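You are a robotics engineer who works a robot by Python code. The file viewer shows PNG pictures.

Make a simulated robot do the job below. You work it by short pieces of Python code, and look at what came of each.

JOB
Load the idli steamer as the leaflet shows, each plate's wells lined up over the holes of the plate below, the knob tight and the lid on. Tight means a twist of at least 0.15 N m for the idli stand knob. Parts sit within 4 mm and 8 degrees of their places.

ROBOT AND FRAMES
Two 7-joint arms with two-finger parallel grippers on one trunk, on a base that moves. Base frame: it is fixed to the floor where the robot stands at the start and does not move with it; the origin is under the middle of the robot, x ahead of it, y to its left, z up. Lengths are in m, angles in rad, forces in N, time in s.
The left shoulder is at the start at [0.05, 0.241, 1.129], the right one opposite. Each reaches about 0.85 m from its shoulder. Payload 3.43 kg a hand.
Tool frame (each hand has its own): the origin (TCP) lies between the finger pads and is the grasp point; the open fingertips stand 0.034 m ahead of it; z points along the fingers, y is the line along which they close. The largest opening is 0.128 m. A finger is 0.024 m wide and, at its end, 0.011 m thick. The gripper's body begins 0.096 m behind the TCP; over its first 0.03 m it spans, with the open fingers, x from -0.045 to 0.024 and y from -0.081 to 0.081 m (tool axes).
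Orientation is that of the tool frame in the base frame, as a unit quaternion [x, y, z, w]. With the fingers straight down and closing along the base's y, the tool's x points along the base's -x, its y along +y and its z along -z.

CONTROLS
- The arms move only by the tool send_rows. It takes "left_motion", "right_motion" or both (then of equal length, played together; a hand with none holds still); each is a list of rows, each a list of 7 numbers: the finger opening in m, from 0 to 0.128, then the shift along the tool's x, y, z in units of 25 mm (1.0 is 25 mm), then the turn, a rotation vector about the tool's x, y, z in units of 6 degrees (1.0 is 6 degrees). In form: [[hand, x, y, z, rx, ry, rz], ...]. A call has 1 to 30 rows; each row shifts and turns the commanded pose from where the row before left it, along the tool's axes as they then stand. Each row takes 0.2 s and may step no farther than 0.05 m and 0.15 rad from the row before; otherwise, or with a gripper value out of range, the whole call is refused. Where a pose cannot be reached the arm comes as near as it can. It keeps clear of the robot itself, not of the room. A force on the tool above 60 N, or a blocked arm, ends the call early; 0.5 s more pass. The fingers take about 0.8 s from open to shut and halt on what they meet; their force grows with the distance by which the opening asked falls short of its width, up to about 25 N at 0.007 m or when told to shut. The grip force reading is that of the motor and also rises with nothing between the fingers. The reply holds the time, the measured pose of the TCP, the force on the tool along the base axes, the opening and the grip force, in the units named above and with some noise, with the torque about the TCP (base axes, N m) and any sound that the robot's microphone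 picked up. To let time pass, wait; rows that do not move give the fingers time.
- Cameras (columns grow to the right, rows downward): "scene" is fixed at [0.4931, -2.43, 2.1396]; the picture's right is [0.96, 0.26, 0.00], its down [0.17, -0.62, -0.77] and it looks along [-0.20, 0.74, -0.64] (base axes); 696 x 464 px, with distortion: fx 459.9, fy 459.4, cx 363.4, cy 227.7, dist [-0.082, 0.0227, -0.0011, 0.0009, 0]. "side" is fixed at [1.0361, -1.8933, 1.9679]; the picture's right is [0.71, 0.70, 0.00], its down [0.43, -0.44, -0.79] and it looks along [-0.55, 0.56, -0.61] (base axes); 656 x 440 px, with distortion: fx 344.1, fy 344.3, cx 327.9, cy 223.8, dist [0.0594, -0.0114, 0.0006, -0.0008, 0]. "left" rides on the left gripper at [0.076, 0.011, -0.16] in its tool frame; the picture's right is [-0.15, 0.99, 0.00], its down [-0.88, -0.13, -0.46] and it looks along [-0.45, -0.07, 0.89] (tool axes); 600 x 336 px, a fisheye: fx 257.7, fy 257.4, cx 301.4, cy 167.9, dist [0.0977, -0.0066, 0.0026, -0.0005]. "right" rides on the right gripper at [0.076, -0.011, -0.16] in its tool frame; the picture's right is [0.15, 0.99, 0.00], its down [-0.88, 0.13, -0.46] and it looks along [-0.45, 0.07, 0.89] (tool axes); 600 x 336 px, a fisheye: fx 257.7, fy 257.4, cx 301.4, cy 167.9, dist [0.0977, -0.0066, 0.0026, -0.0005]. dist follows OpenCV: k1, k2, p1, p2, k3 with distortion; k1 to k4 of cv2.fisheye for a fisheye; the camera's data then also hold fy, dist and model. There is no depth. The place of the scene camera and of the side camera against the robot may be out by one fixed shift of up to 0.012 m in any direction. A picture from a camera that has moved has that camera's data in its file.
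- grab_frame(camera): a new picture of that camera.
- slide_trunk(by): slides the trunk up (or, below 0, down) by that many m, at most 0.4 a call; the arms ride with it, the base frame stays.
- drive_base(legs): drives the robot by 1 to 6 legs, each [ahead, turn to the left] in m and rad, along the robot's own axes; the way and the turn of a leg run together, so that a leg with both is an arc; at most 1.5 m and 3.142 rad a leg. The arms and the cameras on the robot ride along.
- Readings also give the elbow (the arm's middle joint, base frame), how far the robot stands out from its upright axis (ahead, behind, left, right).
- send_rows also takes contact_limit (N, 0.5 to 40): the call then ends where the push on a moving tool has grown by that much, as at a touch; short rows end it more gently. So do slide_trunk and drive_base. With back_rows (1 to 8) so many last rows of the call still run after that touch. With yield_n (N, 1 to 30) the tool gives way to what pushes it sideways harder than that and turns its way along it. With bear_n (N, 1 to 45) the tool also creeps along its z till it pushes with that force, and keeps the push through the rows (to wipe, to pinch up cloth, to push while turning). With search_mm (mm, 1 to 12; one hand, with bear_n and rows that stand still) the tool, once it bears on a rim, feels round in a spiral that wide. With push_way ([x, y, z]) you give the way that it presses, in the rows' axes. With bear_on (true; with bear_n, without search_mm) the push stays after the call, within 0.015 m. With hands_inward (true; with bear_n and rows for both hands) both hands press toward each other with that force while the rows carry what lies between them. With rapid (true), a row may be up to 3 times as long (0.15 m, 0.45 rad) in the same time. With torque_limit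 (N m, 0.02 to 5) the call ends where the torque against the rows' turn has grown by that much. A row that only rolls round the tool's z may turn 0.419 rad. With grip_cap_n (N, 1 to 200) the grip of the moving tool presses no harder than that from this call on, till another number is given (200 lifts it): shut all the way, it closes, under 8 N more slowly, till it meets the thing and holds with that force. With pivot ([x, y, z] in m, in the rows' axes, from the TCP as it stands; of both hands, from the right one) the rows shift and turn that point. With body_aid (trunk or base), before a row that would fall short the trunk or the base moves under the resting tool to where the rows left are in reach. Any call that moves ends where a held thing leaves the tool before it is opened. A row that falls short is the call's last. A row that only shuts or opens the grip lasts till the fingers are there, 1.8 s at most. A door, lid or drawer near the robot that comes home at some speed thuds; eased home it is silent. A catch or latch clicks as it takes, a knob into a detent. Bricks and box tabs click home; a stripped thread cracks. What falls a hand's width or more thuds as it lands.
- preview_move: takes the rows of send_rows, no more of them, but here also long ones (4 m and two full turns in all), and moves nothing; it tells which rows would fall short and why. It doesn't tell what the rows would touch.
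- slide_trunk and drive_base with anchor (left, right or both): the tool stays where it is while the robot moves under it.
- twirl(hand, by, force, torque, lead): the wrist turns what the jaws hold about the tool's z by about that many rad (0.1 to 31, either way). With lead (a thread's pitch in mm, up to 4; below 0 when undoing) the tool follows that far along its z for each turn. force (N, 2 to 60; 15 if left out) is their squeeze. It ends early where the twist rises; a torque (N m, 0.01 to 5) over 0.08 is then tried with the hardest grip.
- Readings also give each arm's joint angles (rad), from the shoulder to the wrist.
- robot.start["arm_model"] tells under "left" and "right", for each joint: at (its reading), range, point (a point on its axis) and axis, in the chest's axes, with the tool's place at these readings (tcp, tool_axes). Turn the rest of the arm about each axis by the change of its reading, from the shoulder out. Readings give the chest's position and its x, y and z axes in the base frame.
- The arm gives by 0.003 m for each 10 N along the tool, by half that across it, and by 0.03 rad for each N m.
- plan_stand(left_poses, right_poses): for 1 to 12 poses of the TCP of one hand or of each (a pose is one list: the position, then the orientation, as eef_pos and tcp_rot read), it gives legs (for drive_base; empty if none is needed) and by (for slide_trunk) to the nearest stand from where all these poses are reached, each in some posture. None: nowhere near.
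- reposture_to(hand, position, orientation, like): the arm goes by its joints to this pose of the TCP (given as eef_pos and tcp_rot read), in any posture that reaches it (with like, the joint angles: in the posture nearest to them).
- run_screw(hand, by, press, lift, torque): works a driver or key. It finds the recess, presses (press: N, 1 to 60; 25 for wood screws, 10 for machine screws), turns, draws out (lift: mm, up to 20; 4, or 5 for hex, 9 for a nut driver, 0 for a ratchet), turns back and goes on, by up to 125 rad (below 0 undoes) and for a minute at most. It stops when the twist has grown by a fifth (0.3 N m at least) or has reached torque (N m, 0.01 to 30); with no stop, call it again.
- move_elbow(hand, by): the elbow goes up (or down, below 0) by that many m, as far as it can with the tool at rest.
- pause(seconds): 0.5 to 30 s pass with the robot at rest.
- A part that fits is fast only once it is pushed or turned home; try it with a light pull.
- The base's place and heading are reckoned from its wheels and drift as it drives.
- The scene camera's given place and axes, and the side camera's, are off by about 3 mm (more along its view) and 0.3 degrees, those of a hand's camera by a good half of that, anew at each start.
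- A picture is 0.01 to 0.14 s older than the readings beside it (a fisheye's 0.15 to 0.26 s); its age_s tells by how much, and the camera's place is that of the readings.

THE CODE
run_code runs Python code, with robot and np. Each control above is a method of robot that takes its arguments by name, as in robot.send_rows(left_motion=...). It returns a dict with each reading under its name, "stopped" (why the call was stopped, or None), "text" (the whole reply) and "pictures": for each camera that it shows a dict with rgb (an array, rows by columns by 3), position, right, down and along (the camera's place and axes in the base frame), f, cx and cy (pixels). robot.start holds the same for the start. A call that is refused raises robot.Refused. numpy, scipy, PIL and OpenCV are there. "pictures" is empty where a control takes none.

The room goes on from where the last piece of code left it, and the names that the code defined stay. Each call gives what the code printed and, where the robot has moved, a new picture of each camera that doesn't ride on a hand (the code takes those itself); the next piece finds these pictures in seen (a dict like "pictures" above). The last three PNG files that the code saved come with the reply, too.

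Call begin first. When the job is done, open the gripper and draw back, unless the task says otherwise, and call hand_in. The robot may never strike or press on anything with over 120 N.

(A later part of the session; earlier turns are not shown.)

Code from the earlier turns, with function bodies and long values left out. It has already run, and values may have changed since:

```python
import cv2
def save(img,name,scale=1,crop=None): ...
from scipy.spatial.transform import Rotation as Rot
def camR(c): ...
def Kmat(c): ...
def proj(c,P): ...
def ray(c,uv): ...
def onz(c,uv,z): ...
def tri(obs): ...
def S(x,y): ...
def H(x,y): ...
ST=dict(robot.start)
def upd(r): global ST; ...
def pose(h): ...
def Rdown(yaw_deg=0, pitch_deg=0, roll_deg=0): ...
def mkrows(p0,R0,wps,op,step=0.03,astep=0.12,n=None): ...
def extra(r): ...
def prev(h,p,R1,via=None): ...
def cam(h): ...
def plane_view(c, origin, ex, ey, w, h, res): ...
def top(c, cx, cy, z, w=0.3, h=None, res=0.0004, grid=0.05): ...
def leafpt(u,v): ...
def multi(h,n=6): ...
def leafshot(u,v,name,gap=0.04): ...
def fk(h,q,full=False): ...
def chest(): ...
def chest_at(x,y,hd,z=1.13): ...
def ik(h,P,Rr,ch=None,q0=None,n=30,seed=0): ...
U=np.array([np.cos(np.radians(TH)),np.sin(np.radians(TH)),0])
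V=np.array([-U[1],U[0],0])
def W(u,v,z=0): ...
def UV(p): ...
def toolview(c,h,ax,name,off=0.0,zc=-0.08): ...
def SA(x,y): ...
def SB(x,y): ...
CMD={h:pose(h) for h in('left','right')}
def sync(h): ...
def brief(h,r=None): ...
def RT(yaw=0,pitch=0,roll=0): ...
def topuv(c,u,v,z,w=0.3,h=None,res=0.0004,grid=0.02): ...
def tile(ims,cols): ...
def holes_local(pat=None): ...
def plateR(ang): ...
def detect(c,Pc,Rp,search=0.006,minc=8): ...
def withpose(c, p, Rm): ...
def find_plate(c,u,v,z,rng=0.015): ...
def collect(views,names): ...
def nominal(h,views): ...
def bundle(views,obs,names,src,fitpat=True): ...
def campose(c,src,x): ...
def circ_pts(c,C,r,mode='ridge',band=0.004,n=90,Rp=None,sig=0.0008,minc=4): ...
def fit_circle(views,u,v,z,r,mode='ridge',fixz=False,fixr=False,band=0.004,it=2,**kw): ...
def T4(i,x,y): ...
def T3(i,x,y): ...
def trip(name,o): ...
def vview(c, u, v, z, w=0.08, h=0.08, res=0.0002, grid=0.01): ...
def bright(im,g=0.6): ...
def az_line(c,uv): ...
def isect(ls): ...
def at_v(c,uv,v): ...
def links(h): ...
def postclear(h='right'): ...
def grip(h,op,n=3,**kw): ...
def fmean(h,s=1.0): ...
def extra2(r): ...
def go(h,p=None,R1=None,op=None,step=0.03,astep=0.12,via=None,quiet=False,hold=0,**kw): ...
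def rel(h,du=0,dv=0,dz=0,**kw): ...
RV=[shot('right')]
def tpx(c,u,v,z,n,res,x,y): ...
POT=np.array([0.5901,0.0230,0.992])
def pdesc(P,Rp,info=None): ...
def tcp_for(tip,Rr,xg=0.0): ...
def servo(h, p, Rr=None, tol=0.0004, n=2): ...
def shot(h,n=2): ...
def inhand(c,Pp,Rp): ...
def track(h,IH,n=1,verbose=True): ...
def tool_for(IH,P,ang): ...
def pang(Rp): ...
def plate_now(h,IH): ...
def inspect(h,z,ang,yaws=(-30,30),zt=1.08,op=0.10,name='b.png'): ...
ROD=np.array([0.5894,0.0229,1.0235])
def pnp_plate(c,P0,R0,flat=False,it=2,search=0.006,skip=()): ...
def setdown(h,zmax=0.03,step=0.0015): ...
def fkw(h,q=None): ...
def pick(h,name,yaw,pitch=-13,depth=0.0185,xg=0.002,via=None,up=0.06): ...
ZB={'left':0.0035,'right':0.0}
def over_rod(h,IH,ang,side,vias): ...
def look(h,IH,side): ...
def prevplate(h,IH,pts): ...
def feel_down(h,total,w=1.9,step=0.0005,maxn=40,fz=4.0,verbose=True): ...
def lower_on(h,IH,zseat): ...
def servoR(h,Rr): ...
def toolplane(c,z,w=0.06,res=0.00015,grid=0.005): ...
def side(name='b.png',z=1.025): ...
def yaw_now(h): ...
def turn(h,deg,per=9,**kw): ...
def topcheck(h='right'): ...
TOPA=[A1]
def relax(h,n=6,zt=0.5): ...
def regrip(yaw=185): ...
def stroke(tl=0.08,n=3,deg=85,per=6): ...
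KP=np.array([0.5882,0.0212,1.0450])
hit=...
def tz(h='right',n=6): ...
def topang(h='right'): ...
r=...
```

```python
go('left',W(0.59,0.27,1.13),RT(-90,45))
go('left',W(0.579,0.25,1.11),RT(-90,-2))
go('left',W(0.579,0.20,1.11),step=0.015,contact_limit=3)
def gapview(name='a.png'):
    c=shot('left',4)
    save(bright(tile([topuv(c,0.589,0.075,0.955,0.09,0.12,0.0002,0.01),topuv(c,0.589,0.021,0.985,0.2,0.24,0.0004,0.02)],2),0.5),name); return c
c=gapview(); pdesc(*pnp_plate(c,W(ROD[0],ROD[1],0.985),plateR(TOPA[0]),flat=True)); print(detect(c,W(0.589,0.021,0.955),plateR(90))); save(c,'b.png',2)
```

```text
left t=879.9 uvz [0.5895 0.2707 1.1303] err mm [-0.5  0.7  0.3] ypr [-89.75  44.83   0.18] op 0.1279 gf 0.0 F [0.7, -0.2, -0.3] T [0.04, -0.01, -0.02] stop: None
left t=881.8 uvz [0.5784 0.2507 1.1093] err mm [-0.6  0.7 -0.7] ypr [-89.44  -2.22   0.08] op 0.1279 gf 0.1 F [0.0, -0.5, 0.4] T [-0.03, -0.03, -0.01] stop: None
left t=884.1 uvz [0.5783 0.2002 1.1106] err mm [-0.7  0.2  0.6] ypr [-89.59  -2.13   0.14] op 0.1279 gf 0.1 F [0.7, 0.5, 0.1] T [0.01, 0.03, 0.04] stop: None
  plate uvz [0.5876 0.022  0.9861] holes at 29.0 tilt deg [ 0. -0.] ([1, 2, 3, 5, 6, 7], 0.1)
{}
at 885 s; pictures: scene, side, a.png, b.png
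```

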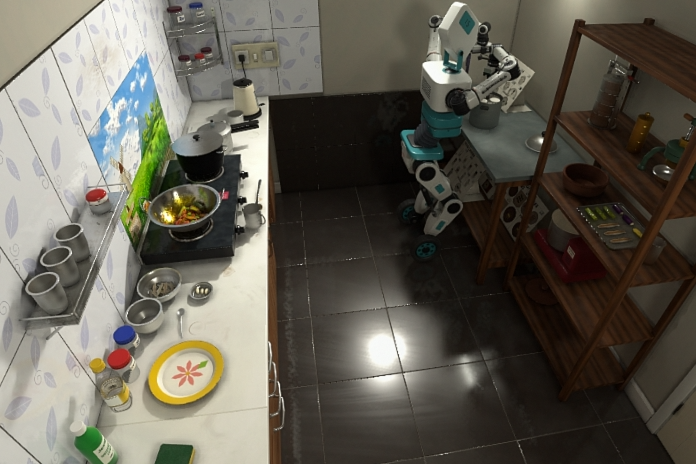

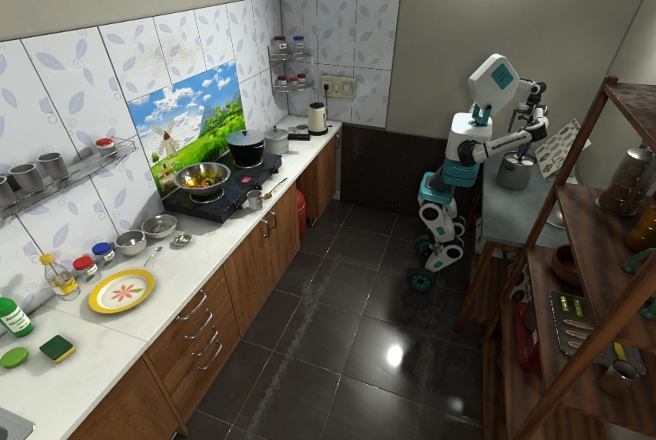

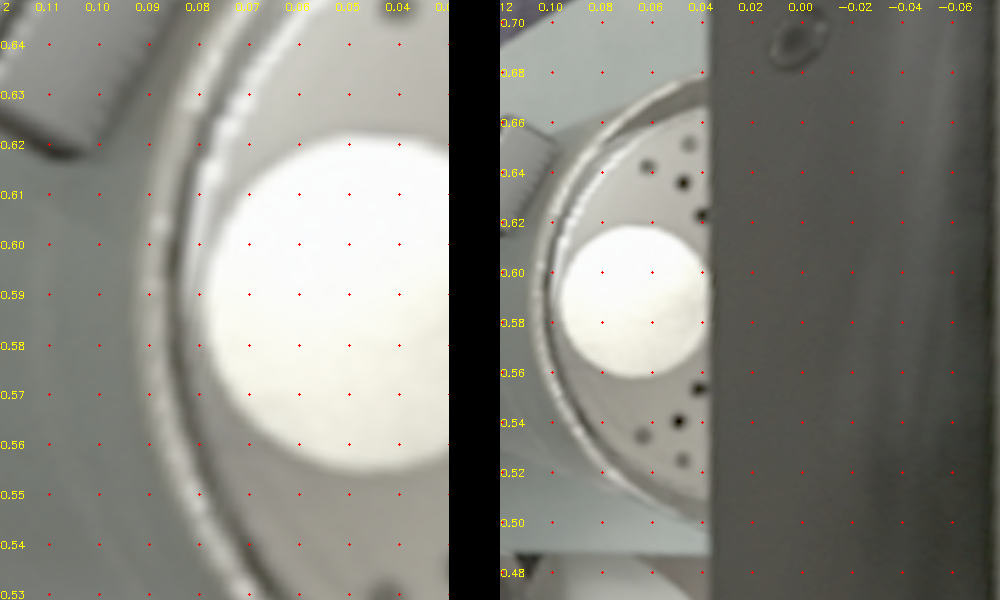

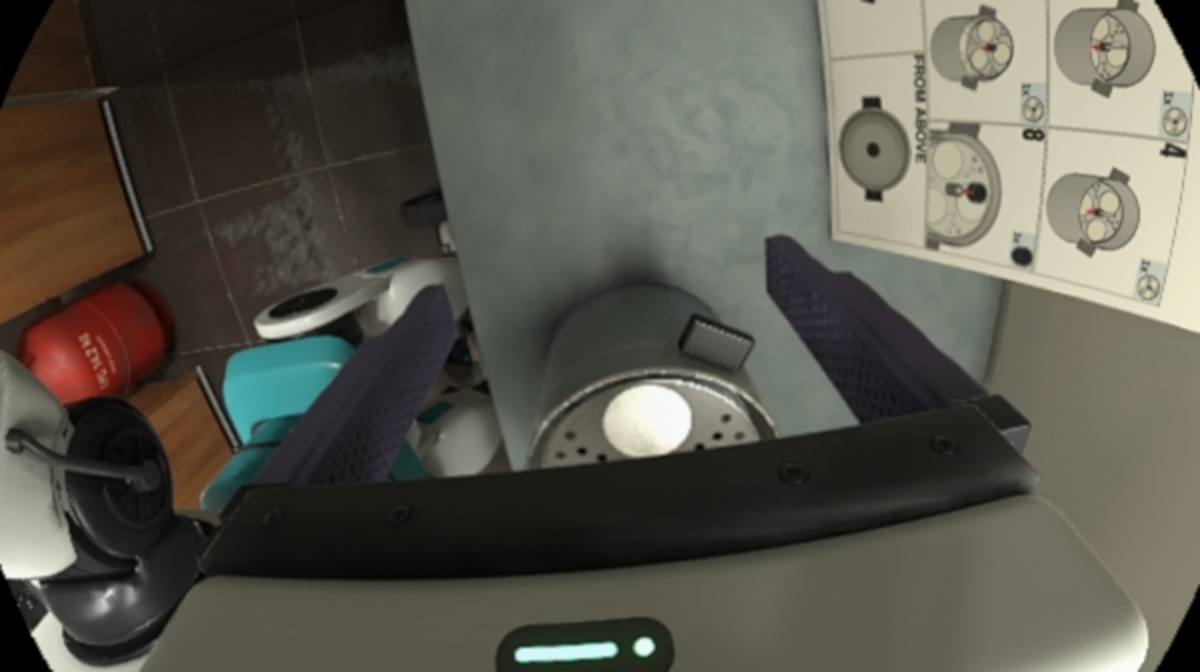

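```python
go('left',W(0.58,0.30,1.12),RT(-60,10))
rel('right',0,0,0.0015,quiet=True); grip('right',0.05,4); rel('right',0,0,0.04,step=0.008)
CMD['right']=fkw('right')
def gapshot(adeg,rad=0.10,z=1.065,h='right'):
    a=np.radians(adeg); yaw=(adeg+180+100)%360-100
    go(h,W(0.589+rad*np.cos(a),0.021+rad*np.sin(a),z+0.02),RT(yaw),op=0.10,quiet=True); rel(h,0,0,-0.02,quiet=True); c=shot(h,8); rel(h,0,0,0.02,quiet=True); return c
def unwrap(c,z,a0,span=50,r0=0.05,r1=0.09,cen=(0.5885,0.0213)):
    A=np.radians(np.linspace(a0-span,a0+span,span*12+1)); Rr=np.linspace(r1,r0,200); AA,RR=np.meshgrid(A,Rr)
    P=W(cen[0],cen[1],z)+(RR*np.cos(AA)).reshape(-1,1)*U+(RR*np.sin(AA)).reshape(-1,1)*V; uv=proj(c,P).astype(np.float32)
    im=bright(cv2.remap(c['rgb'],uv[:,0].reshape(AA.shape),uv[:,1].reshape(AA.shape),cv2.INTER_CUBIC),0.5).copy()
    for d in np.arange(np.ceil((a0-span)/10)*10,a0+span,10):
        x=int(round((d-a0+span)*6)); cv2.line(im,(x,0),(x,10),(255,0,0),1); cv2.putText(im,'%d'%d,(x-10,22),0,0.35,(255,255,0),1)
    return im
G=[gapshot(210,0.10),gapshot(210,0.08),gapshot(270,0.08)]
save(tile([unwrap(G[0],0.9515,210),unwrap(G[1],0.9515,210),unwrap(G[2],0.9515,270),unwrap(G[0],0.9815,210),unwrap(G[1],0.9815,210),unwrap(G[2],0.9815,270)],3),'a.png',0.9)
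go('right',W(POT[0],POT[1],1.09),RT(-30)); c=topcheck()
save(tile([topuv(c,0.59,0.0228,0.970,0.3,0.3,0.0005),topuv(RV[0],0.59,0.0228,0.968,0.3,0.3,0.0005)],2),'b.png')
```

```text
left t=886.1 uvz [0.5778 0.3002 1.1198] err mm [-2.2  0.2 -0.2] ypr [-59.76  10.12  -0.04] op 0.1279 gf 0.1 F [0.5, 0.2, 0.5] T [0.02, 0.01, -0.04] stop: None
right t=888.2 uvz [0.5895 0.021  1.0456] err mm [ 1.3 -0.6 -0.1] ypr [-49.56  -0.16   0.2 ] op 0.0501 gf 0.0 F [0.3, 0.1, -0.1] T [-0.02, -0.03, -0.02] stop: None
right t=889.6 uvz [0.589  0.021  1.0825] err mm [ 0.8 -0.6 -3.2] ypr [-49.67  -0.27   0.17] op 0.0501 gf 0.2 F [-0.1, -0.3, -0.1] T [0.0, 0.0, 0.01] stop: None
right t=904.7 uvz [0.5887 0.0227 1.0894] err mm [-1.  -0.3 -0.6] ypr [-30.22   0.13  -0.22] op 0.0999 gf 0.0 F [0.1, 0.1, -0.1] T [-0.03, -0.02, -0.02] stop: None
  plate uvz [0.5887 0.0217 0.9817] holes at 29.2 tilt deg [ 0. -0.] ([0, 1, 2, 3, 4, 5, 6, 7, 8, 9], 0.13)
   pot (array([0.5901, 0.0231, 0.9944, 0.0903]), 0.17, [80])
at 905 s; pictures: scene, side, a.png, b.png
```

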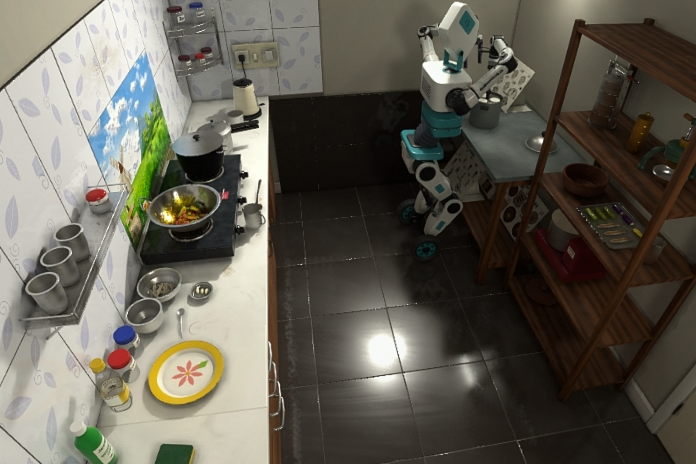

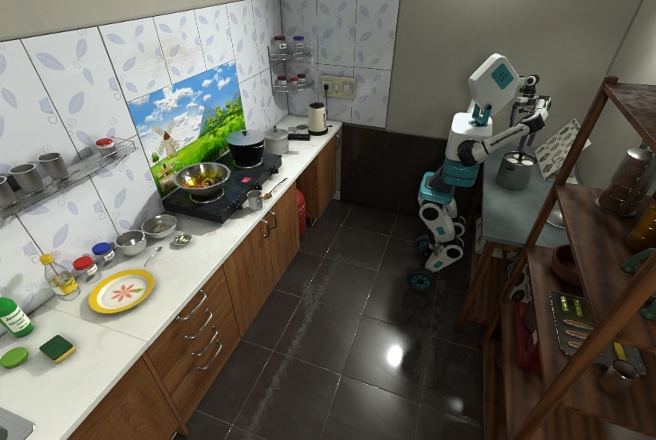

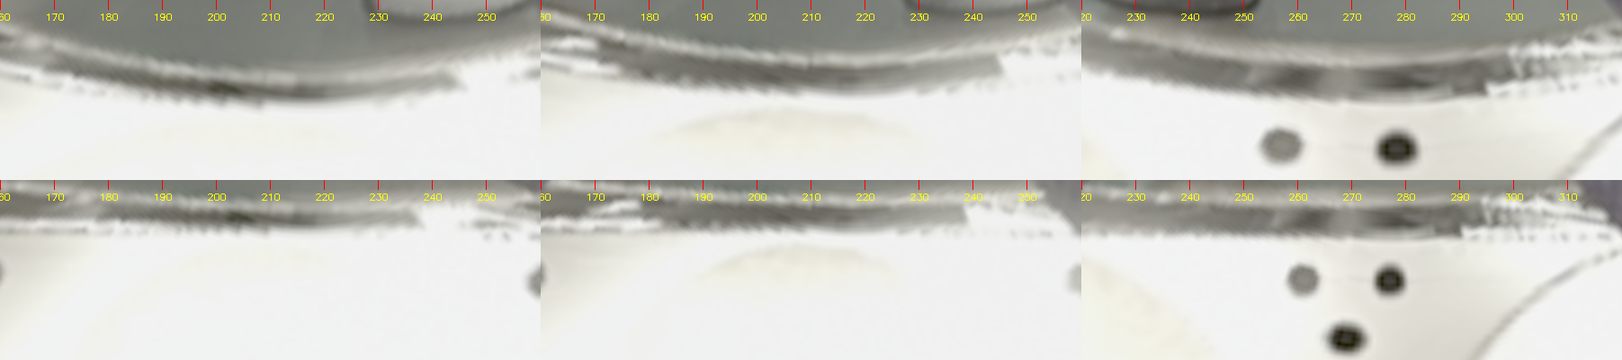

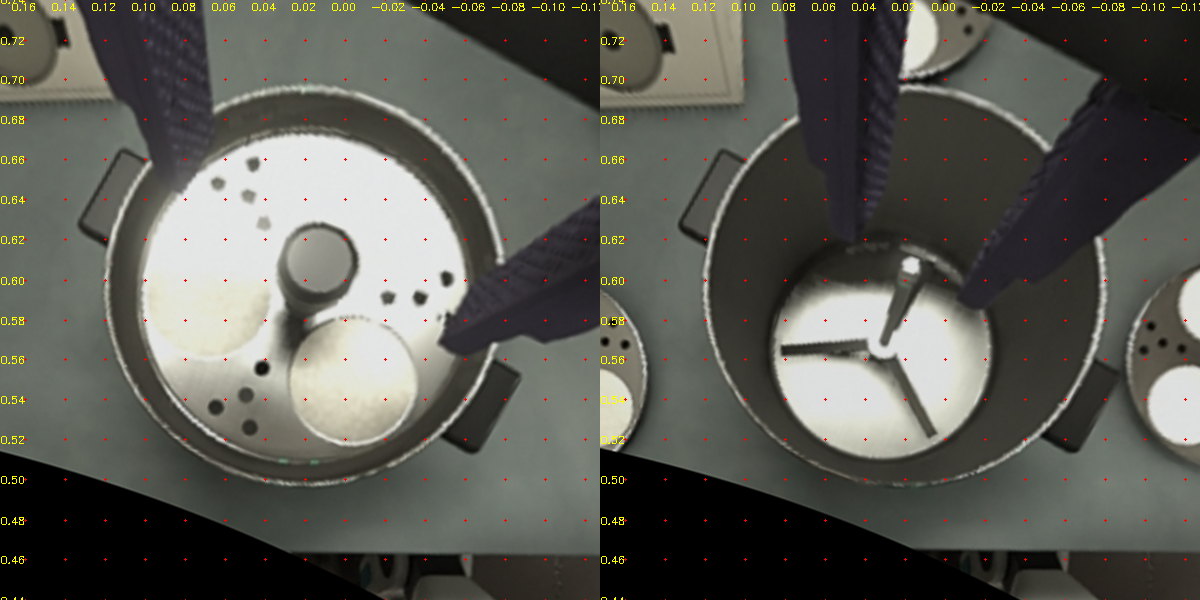

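```python
KP=np.array([0.5885,0.0217,1.0445])
go('right',W(KP[0],KP[1],1.085),RT(130),op=0.044,hold=2); servoR('right',RT(130)); servo('right',W(KP[0],KP[1],1.085),n=1)
rel('right',0,0,-0.04,step=0.005,contact_limit=3,hold=2); servo('right',W(*KP))
grip('right',0.0,5); relax('right',4)
print(topang(),tz(n=4))
def tighten(deg,tl,bear=10,per=2):
    a0=TOPA[0]; y0=yaw_now('right'); n=int(np.ceil(deg/per))
    r=upd(robot.send_rows(right_motion=[[0,0,0,0,0,0,deg/n/6]]*n,bear_n=bear,torque_limit=tl)); extra2(r); T0=ST['right_ft_torque']; F0=ST['right_ft_force']; t0=ST['clock']
    seq=[]
    for i in range(3): upd(robot.pause(seconds=0.5)); seq.append(ST['right_ft_torque'][2])
    P_,a=topang(); print('turned %.1f plate %.2f (now %.1f)'%(y0-yaw_now('right'),a-a0,a),'Tz',T0[2],seq,'F',F0,P_,'op',ST['right_opening']); CMD['right']=fkw('right'); return r
for i in range(3):
    r=tighten(8,0.22)
    if r['stopped'] or TOPA[0]<26: break
```

```text
right t=910.4 uvz [0.5864 0.0213 1.0854] err mm [-2.1 -0.4  0.4] ypr [129.86  -0.27   0.17] op 0.044 gf 0.2 F [-0.7, -0.4, 0.6] T [0.03, 0.03, 0.01] stop: None
  rot err deg [ 0.31 -0.32  0.12]
  fk err mm [-1.05 -0.05 -0.16]
right t=914.1 uvz [0.5892 0.0218 1.0448] err mm [-0.9 -0.8  0.8] ypr [129.86  -0.1    0.45] op 0.044 gf 0.1 F [-0.1, 0.1, -0.7] T [-0.01, 0.0, 0.02] stop: None
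  fk err mm [-0.72 -0.41  0.05]
right t=917.2 uvz [0.5882 0.0229 1.0433] err mm [-1.3 -0.3 -0. ] ypr [129.86  -0.1    0.45] op 0.0308 gf 24.9 F [-0.3, -0.8, -0.3] T [0.0, -0.01, 0.0] stop: None
    [-0.06 -0.35 -0.17] [ 0.011 -0.049 -0.01 ] [0.5882 0.022  1.0441]
(array([0.5885, 0.0215, 0.9821]), np.float64(29.44)) (array([ 0.024, -0.019,  0.02 ]), array([-0.35, -0.18, -0.05]))
turned 7.7 plate -0.64 (now 28.8) Tz 0.14 [0.04, 0.05, 0.08] F [0.8, 0.1, 11.2] [0.5883 0.0219 0.9822] op 0.0308
turned 8.1 plate -1.12 (now 27.7) Tz 0.14 [0.16, 0.06, 0.07] F [0.2, 1.1, 9.6] [0.5885 0.0215 0.982 ] op 0.0308
turned 7.8 plate -0.84 (now 26.8) Tz 0.21 [0.08, 0.07, 0.09] F [2.0, -0.5, 11.7] [0.5885 0.0224 0.9819] op 0.0308
at 932 s; pictures: scene, side
```

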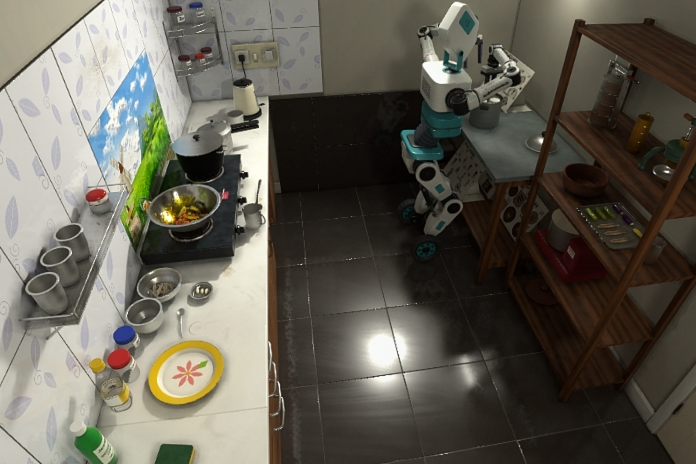

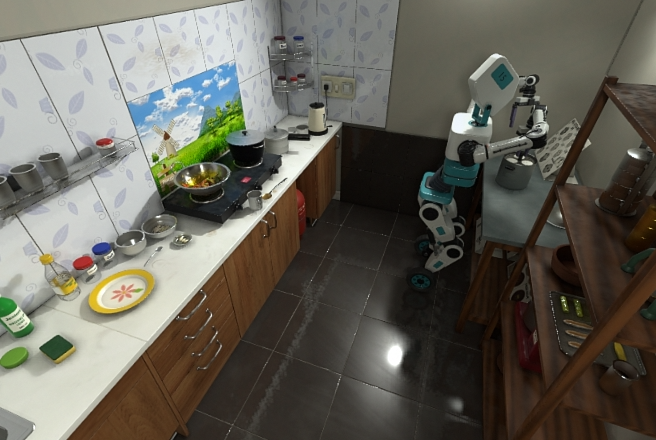

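```python
print(tz(n=4))
r=tighten(20,0.22,bear=15,per=4)
```

```text
(array([-0.063,  0.084,  0.05 ]), array([ 0.56, -0.51, 11.56]))
turned 20.0 plate -1.54 (now 25.3) Tz 0.19 [0.14, 0.08, 0.05] F [1.3, -1.4, 14.9] [0.588  0.0217 0.981 ] op 0.0313
at 938 s; pictures: scene, side
```

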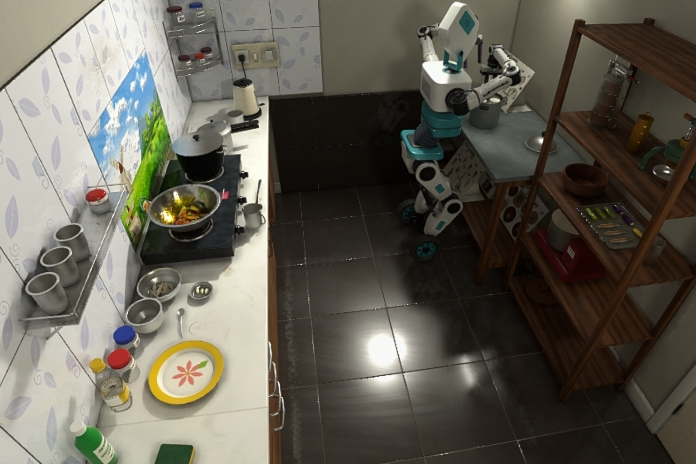

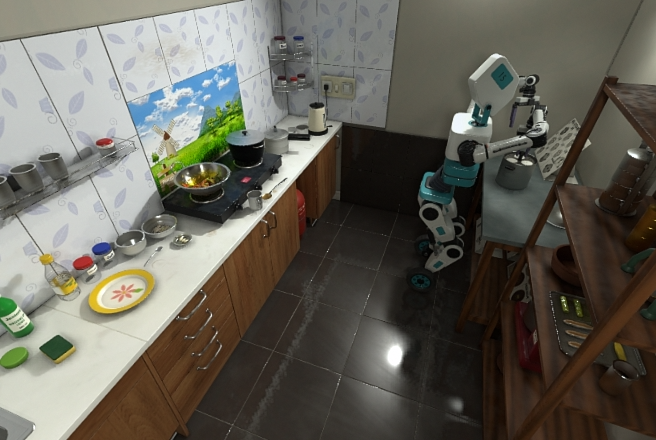

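```python
r=turn('right',-0.3); relax('right',10,zt=0)
go('left',W(0.59,0.225,1.10),RT(-90,75),via=[(W(0.58,0.28,1.13),RT(-75,40))])
def knobimg(n=8):
    c=shot('right',n); return bright(toolplane(c,0.0105,0.05,0.0001,1.0),0.6)
k0=knobimg(); z0=UV(fkw('right')[0])[2]; print(topang(),z0)
for i in range(4):
    rel('right',0,0,0.0015,step=0.0005,quiet=True,hold=1); F,T=fmean('right',0.8); c=shot('right',2); P_,R_,info=pnp_plate(c,W(ROD[0],ROD[1],0.9815+0.0015*i),plateR(TOPA[0])); print(F,T,UV(c['fk'][0]),'in hand',inhand(c,P_,R_)[0],ST['right_opening']); pdesc(P_,R_,info)
IHs=inhand(c,P_,R_); upd(robot.pause(seconds=6)); track('right',IHs,2)
save(tile([k0,knobimg()],2),'a.png')
```

```text
right t=938.5 uvz [0.5882 0.0227 1.0423] err mm [0.2 0.5 0.7] ypr [86.18  0.22 -0.12] op 0.0313 gf 25.1 F [0.3, -0.5, 14.3] T [-0.06, -0.04, 0.01] stop: None
   fk [0.5881 0.0222 1.0416] j7 0.042
    [ 0.71 -0.5  14.38] [-0.046  0.043  0.04 ] [0.5881 0.0222 1.0416]
    [ 0.63 -0.6  14.42] [-0.071 -0.011  0.03 ] [0.5881 0.0222 1.0416]
    [ 1.07  1.14 12.68] [-0.036  0.017  0.03 ] [0.5879 0.0224 1.0423]
    [-0.78  1.14 10.05] [0.017 0.014 0.   ] [0.5882 0.022  1.0417]
    [-1.17 -0.76 10.51] [-0.009  0.004 -0.01 ] [0.5881 0.0222 1.0416]
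    [-1.93 -0.85  7.76] [ 0.045 -0.021  0.01 ] [0.5878 0.0226 1.0422]
    [ 0.09 -1.04  6.21] [ 0.005 -0.013  0.03 ] [0.5883 0.0226 1.0422]
    [-0.08 -0.33  6.42] [ 0.059 -0.016  0.06 ] [0.5883 0.0226 1.0422]
    [-0.08 -0.7   6.34] [ 0.031 -0.003  0.01 ] [0.5883 0.0226 1.0422]
    [ 0.48 -0.15  3.94] [ 0.037 -0.039 -0.01 ] [0.5883 0.0226 1.0422]
left t=952.2 uvz [0.5897 0.2262 1.0995] err mm [-0.3  1.2 -0.5] ypr [-89.06  74.85  -0.32] op 0.1279 gf 0.0 F [-0.9, 0.6, -0.2] T [0.0, 0.0, 0.02] stop: None
(array([0.5882, 0.0217, 0.9826]), np.float64(25.38)) 1.0429019641712811
[-0.15 -0.07 -0.04] [ 0.043 -0.075 -0.01 ] [0.5875 0.0223 1.0429] in hand [ 0.0005 -0.0001  0.0612] 0.0313
  plate uvz [0.5876 0.0218 0.9817] holes at 25.3 tilt deg [-0.85  0.19] ([3, 8, 9, 10, 11], 0.05)
[0.43 2.08 0.01] [ 0.078 -0.047 -0.02 ] [0.5882 0.0215 1.0437] in hand [ 0.0005 -0.0001  0.0613] 0.0313
  plate uvz [0.5884 0.0211 0.9824] holes at 25.2 tilt deg [-1.03  0.09] ([3, 8, 9, 10, 11], 0.05)
[-0.48  0.78 -4.49] [ 0.048 -0.088  0.04 ] [0.5878 0.021  1.0431] in hand [ 0.0005 -0.0001  0.0612] 0.0313
  plate uvz [0.5878 0.0206 0.9819] holes at 25.2 tilt deg [-0.87  0.08] ([3, 8, 9, 10, 11], 0.05)
  resync right [ 0.0001  0.0005 -0.008 ] 0.10676245911115674
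[ -0.24   0.09 -11.43] [ 0.009 -0.004 -0.01 ] [0.5877 0.0209 1.0551] in hand [ 0.0005 -0.0001  0.0612] 0.0313
  plate uvz [0.5876 0.0204 0.9939] holes at 25.2 tilt deg [-0.87  0.33] ([3, 8, 9, 10, 11], 0.06)
  plate uvz [0.5876 0.0204 0.9935] holes at 25.2 tilt deg [-1.41  0.99] ([3, 8, 9, 10, 11], 0.05)
     in hand [ 0.4822 -0.147  61.6213] moved mm [ 0.01 -0.02  0.42] deg [0.59 0.62 0.01] op 0.0313
at 972 s; pictures: scene, side, a.png
```

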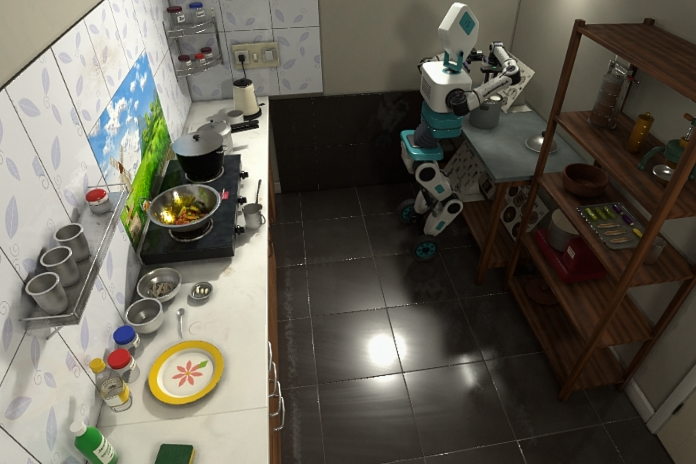

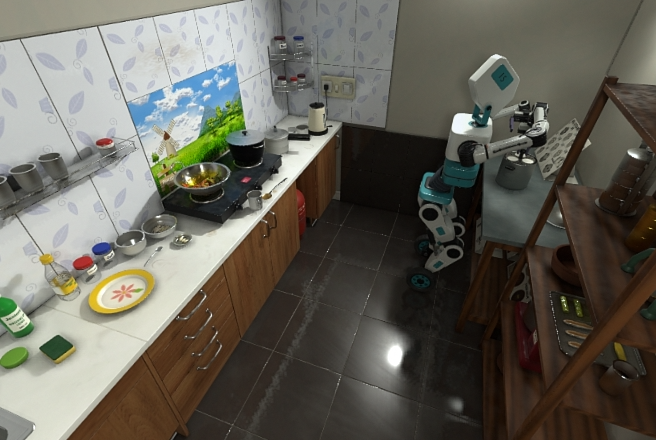

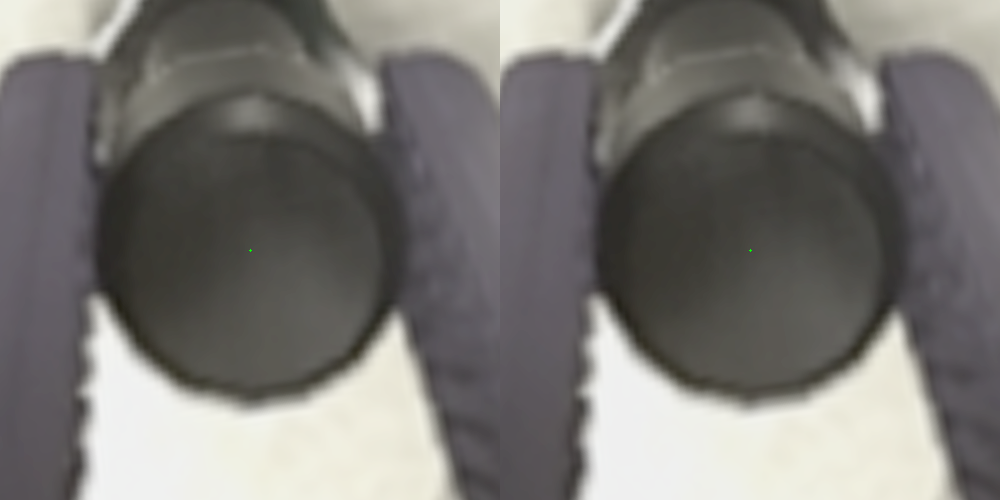

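```python
def rel(h,du=0,dv=0,dz=0,**kw):
    if np.linalg.norm(pose(h)[0]-CMD[h][0])>0.006: CMD[h]=(fkw(h)[0],CMD[h][1])
    return go(h,CMD[h][0]+W(du,dv,dz),**kw)
CMD['right']=fkw('right')
upd(robot.pause(seconds=8)); _,_,_,I2=track('right',IHs,2)
if abs(I2[0][2]-IHs[0][2])<0.001:
    for k in range(3):
        t=UV(fkw('right')[0]); r=rel('right',0.5895-t[0],0.0228-t[1],0.046,step=0.004,contact_limit=4); _,P_,R_,I2=track('right',IHs,2)
        if r['stopped'] or abs(I2[0][2]-IHs[0][2])>0.0015: break
    cl=shot('left',6); t=UV(fkw('right')[0]); print(t)
    save(bright(vview(cl,t[0],t[1],1.07,0.22,0.2,0.0002,0.02),0.7),'a.png'); save(cl,'b.png',2)
```

```text
plate uvz [0.5876 0.0204 0.9934] holes at 25.2 tilt deg [-1.46  0.99] ([3, 8, 9, 10, 11], 0.05)
     in hand [ 0.4783 -0.147  61.6949] moved mm [ 0.   -0.02  0.5 ] deg [0.64 0.61 0.03] op 0.0313
right t=983.6 uvz [0.5898 0.0249 1.1015] err mm [0.3 2.1 0.4] ypr [85.92 -0.07  0.09] op 0.0313 gf 25.4 F [0.4, 0.3, -12.3] T [-0.01, 0.0, -0.03] stop: None
  plate uvz [0.59   0.0234 1.0386] holes at 25.3 tilt deg [-1.48  1.33] ([3, 8, 9, 10, 11], 0.13)
     in hand [ 0.3847 -0.0238 62.6881] moved mm [-0.09  0.1   1.49] deg [ 0.6   0.92 -0.13] op 0.0313
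right t=986.9 uvz [0.5893 0.0242 1.1451] err mm [ 0.3  2.5 -2. ] ypr [85.92 -0.07  0.09] op 0.0313 gf 25.1 F [0.4, -0.2, -11.9] T [0.0, -0.01, -0.02] stop: None
  plate uvz [0.589  0.0229 1.0838] holes at 25.4 tilt deg [-1.49  1.45] ([3, 8, 9, 10, 11], 0.14)
     in hand [ 0.4656  0.0527 62.2467] moved mm [-0.01  0.18  1.05] deg [ 0.57  1.03 -0.2 ] op 0.0313
right t=990.1 uvz [0.5913 0.0227 1.1897] err mm [ 1.9  1.7 -3.4] ypr [86.02 -0.07  0.09] op 0.0313 gf 25.0 F [0.7, 0.3, -12.5] T [0.04, -0.01, 0.02] stop: None
  plate uvz [0.5896 0.0217 1.1298] holes at 25.4 tilt deg [-1.35  1.6 ] ([3, 8, 9, 10, 11], 0.18)
     in hand [ 0.5461  0.0414 61.8144] moved mm [0.07 0.17 0.61] deg [ 0.5   1.29 -0.18] op 0.0313
[0.5897 0.0223 1.1916]
at 991 s; pictures: scene, side, a.png, b.png
```

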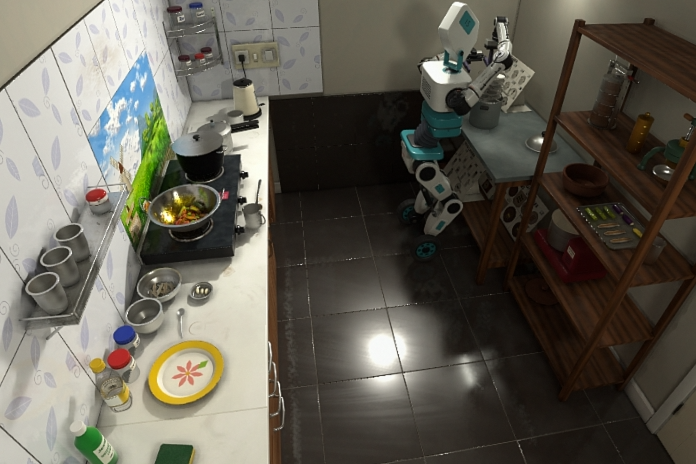

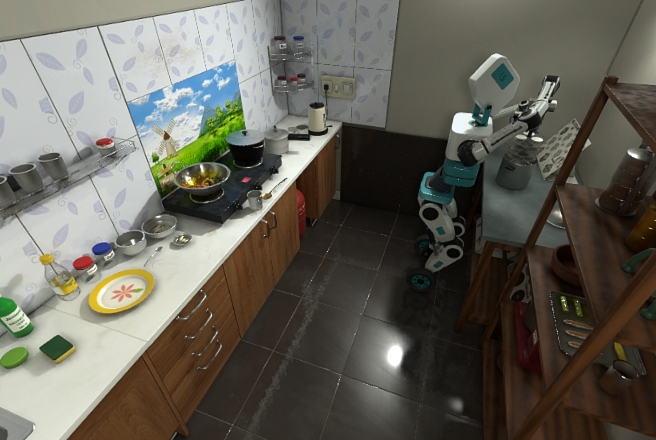

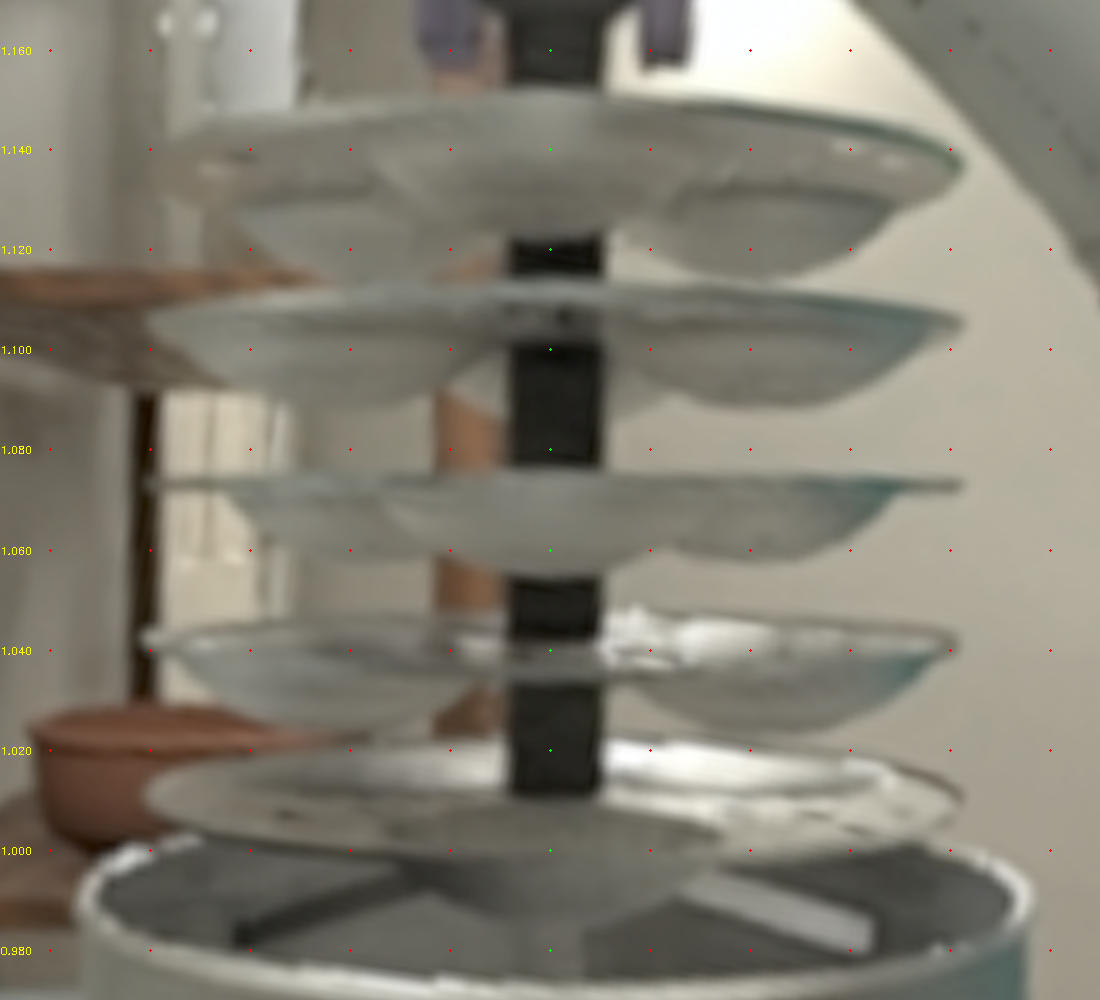

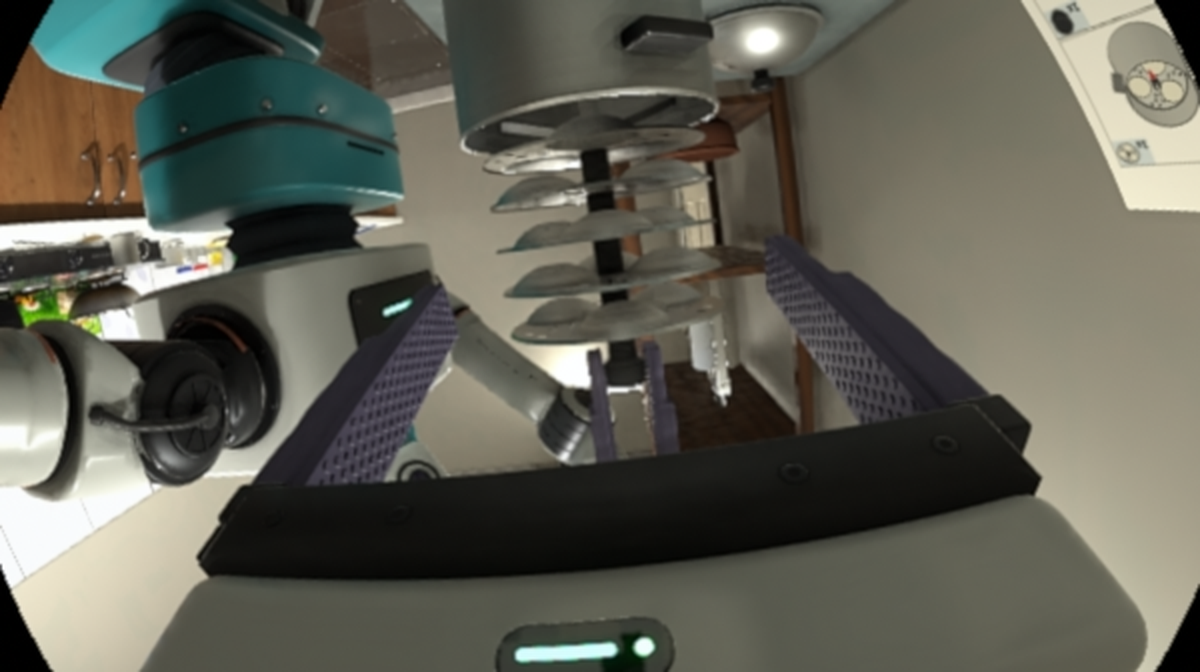

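```python
def layers(c,ztop,cen,name,rad=0.09):
    ims=[]
    for k in range(5):
        z=ztop-0.0303*k; im=bright(topuv(c,cen[0],cen[1],z,0.18,0.18,0.0004,0),0.7).copy(); N=im.shape[0]
        px=lambda r,a:(int(round(((N-1)/2-r*np.sin(a)/0.0004)*16)),int(round(((N-1)/2-r*np.cos(a)/0.0004)*16)))
        a0=np.radians(31.3 if k%2==0 else 91.3)
        for q in Rot.from_euler('z',a0).apply(holes_local()):
            cv2.circle(im,px(np.hypot(q[0],q[1]),np.arctan2(q[1],q[0])),16,(255,0,0),1,cv2.LINE_AA,4)
        for j in range(3):
            a=a0+np.pi/3+j*2*np.pi/3
            for t in np.arange(24)*np.pi/12:
                x,y=0.0465*np.cos(a)+0.0305*np.cos(t),0.0465*np.sin(a)+0.0305*np.sin(t); cv2.circle(im,px(np.hypot(x,y),np.arctan2(y,x)),8,(0,120,255),1,cv2.LINE_AA,4)
        cv2.putText(im,'plate %d'%(5-k),(5,15),0,0.5,(255,255,0),1); ims.append(im)
    save(tile(ims,3),name)
go('left',W(0.59,0.20,1.19),RT(-90,52)); cA=shot('left',8); t=UV(fkw('right')[0]); print(t,UV(cA['position']))
layers(cA,t[2]-0.0617+0.0035,(0.5895,0.0218),'a.png'); save(cA,'b.png',2); track('right',IHs,1);
```

```text
left t=992.5 uvz [0.591  0.2028 1.1885] err mm [ 1.   2.8 -1.5] ypr [-89.34  52.04  -0.33] op 0.1279 gf 0.0 F [-0.2, 0.3, -0.2] T [0.05, 0.01, 0.03] stop: None
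[0.5897 0.0221 1.1913] [0.599  0.374  1.2313]
  plate uvz [0.5895 0.0218 1.129 ] holes at 25.3 tilt deg [-1.44  1.29] ([3, 8, 9, 10, 11], 0.15)
     in hand [ 0.3834 -0.0098 62.3409] moved mm [-0.09  0.12  1.14] deg [ 0.69  1.01 -0.12] op 0.0313
at 994 s; pictures: scene, side, a.png, b.png
```

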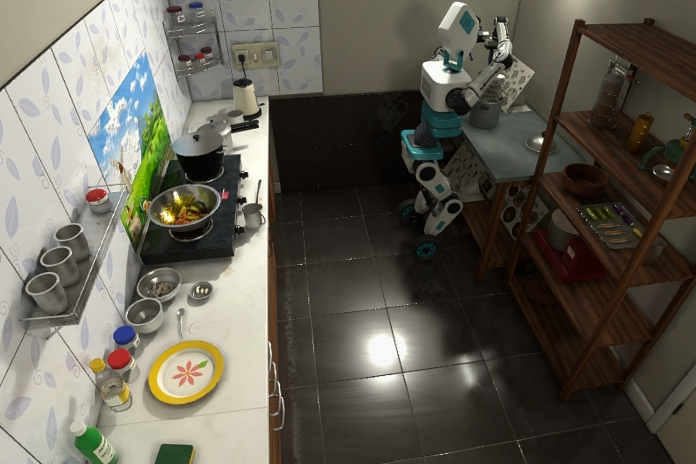

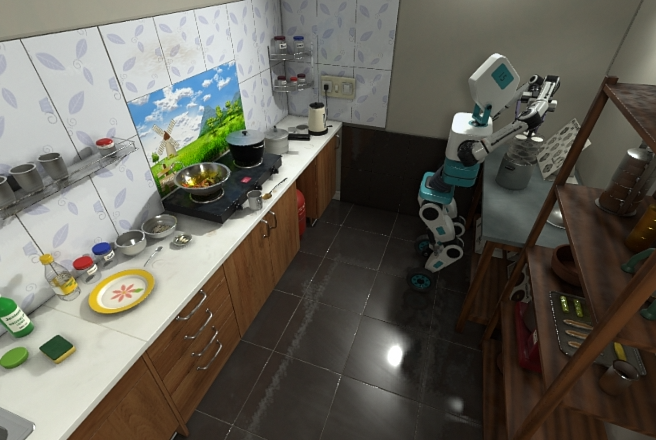

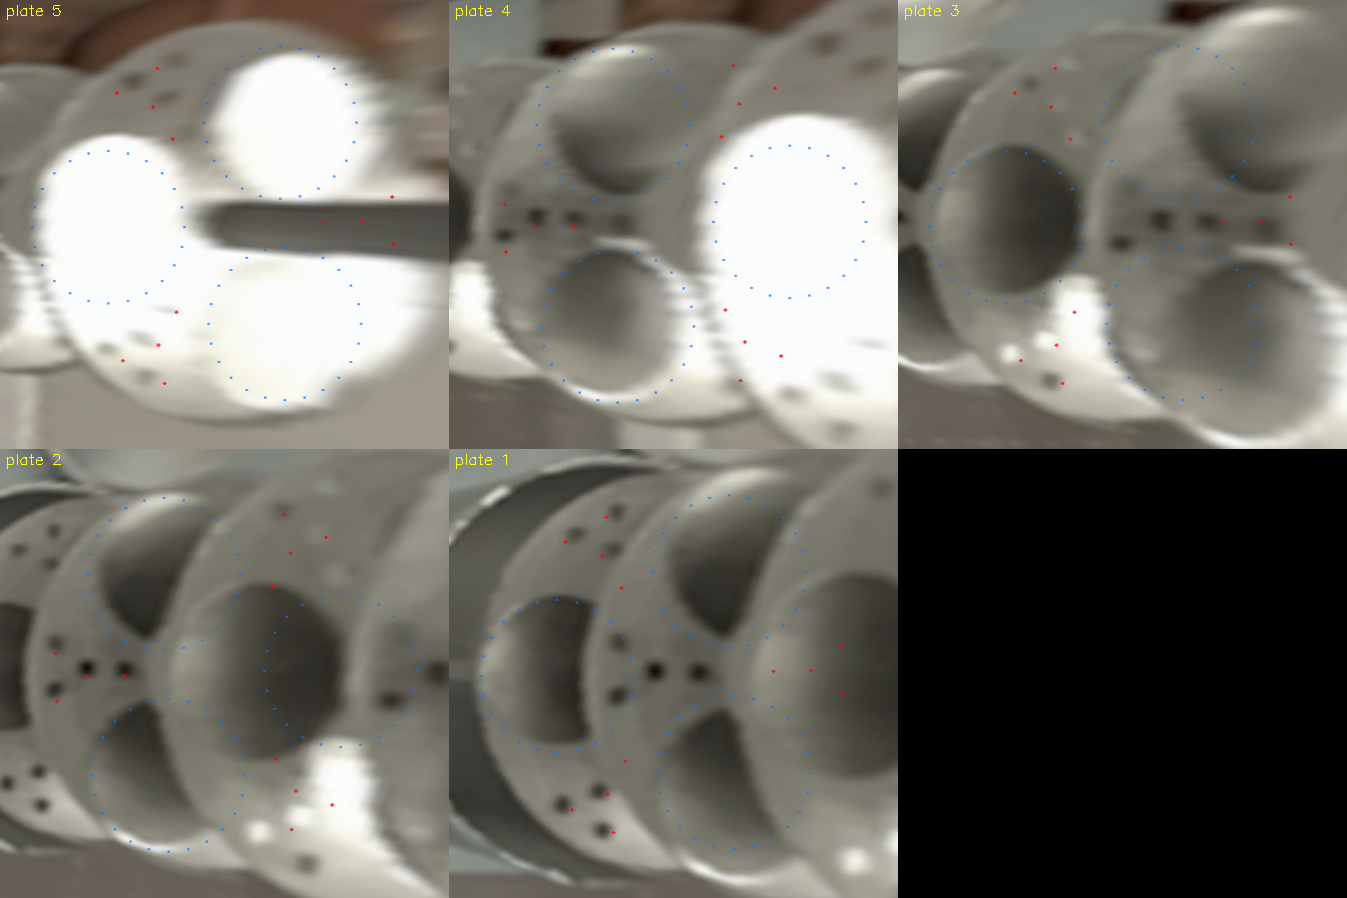

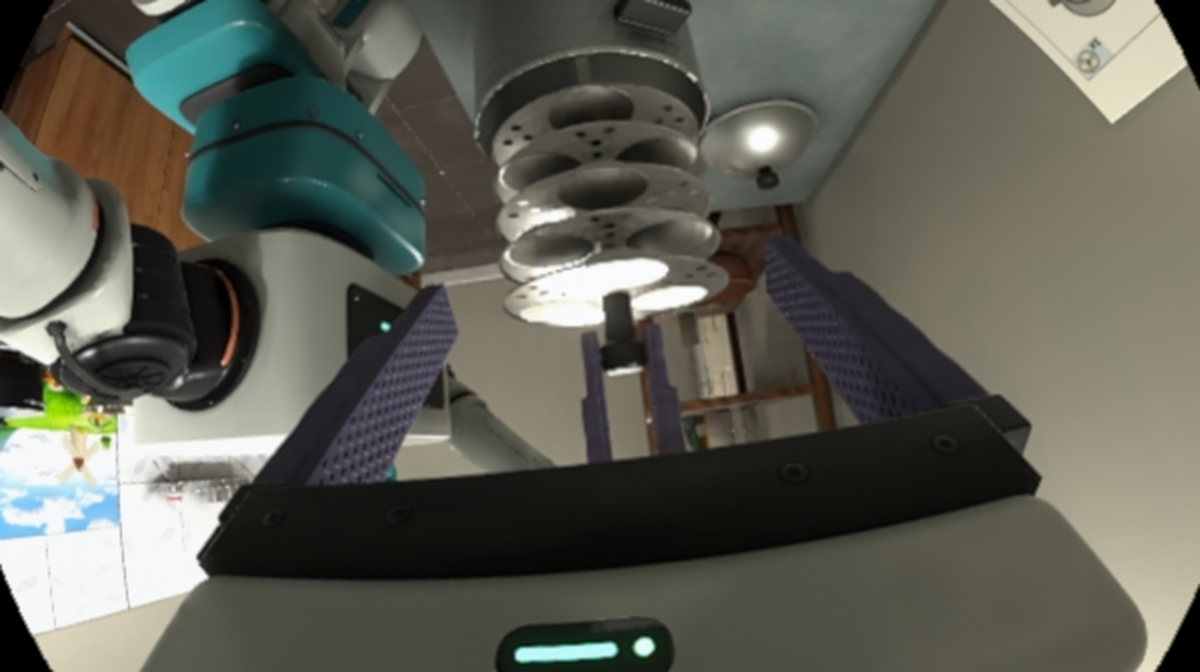

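```python
CMD['right']=fkw('right')
go('right',None,Rot.from_euler('z',5.5,degrees=True)*CMD['right'][1],astep=0.02,hold=2); TOPA[0]=30.8
IHs=(np.array([0.0005,-0.0001,0.0617]),IHs[1])
for k in range(3):
    t=UV(plate_now('right',IHs)[0]); r=rel('right',0.5898-t[0],0.0229-t[1],-0.046,step=0.004,contact_limit=4,hold=1)
    if r['stopped']: break
t=UV(plate_now('right',IHs)[0]); rel('right',0.5898-t[0],0.0229-t[1],0,hold=2)
c=shot('right',3); P_,R_,info=pnp_plate(c,plate_now('right',IHs)[0],plateR(TOPA[0]),flat=True); pdesc(P_,R_,info); print(fit_circle([c],*POT,0.0903,fixr=True),UV(c['fk'][0])); save(c,'a.png',2)
```

```text
right t=995.4 uvz [0.5905 0.0232 1.1913] err mm [ 0.9  1.  -0. ] ypr [91.49 -0.06  0.1 ] op 0.0313 gf 24.9 F [-0.4, 0.5, -11.5] T [0.03, 0.01, 0.01] stop: None
right t=999.0 uvz [0.5894 0.0236 1.1462] err mm [-0.8 -0.2  0.9] ypr [91.49 -0.06  0.1 ] op 0.0313 gf 25.4 F [0.2, 0.4, -11.4] T [0.0, 0.0, -0.02] stop: None
right t=1002.0 uvz [0.5897 0.0244 1.1011] err mm [-0.5 -0.   1.8] ypr [91.49 -0.06  0.1 ] op 0.0313 gf 24.7 F [0.1, -0.1, -10.8] T [0.02, 0.01, -0.02] stop: None
right t=1004.7 uvz [0.5913 0.0224 1.0543] err mm [ 0.2 -1.2  1. ] ypr [91.49 -0.1  -0.06] op 0.0313 gf 25.2 F [1.2, 0.2, -11.7] T [0.02, -0.01, -0.01] stop: None
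right t=1005.4 uvz [0.5898 0.0239 1.0555] err mm [-0.7 -1.1  2.2] ypr [91.49 -0.06  0.1 ] op 0.0313 gf 25.0 F [0.2, 0.0, -11.8] T [0.03, -0.02, 0.03] stop: None
  plate uvz [0.5906 0.0238 0.9956] holes at 30.6 tilt deg [-0. -0.] ([3, 8, 9, 10, 11], 0.06)
(array([0.5898, 0.0231, 0.995 , 0.0903]), 0.17, [75]) [0.5905 0.0243 1.0562]
at 1006 s; pictures: scene, side, a.png
```

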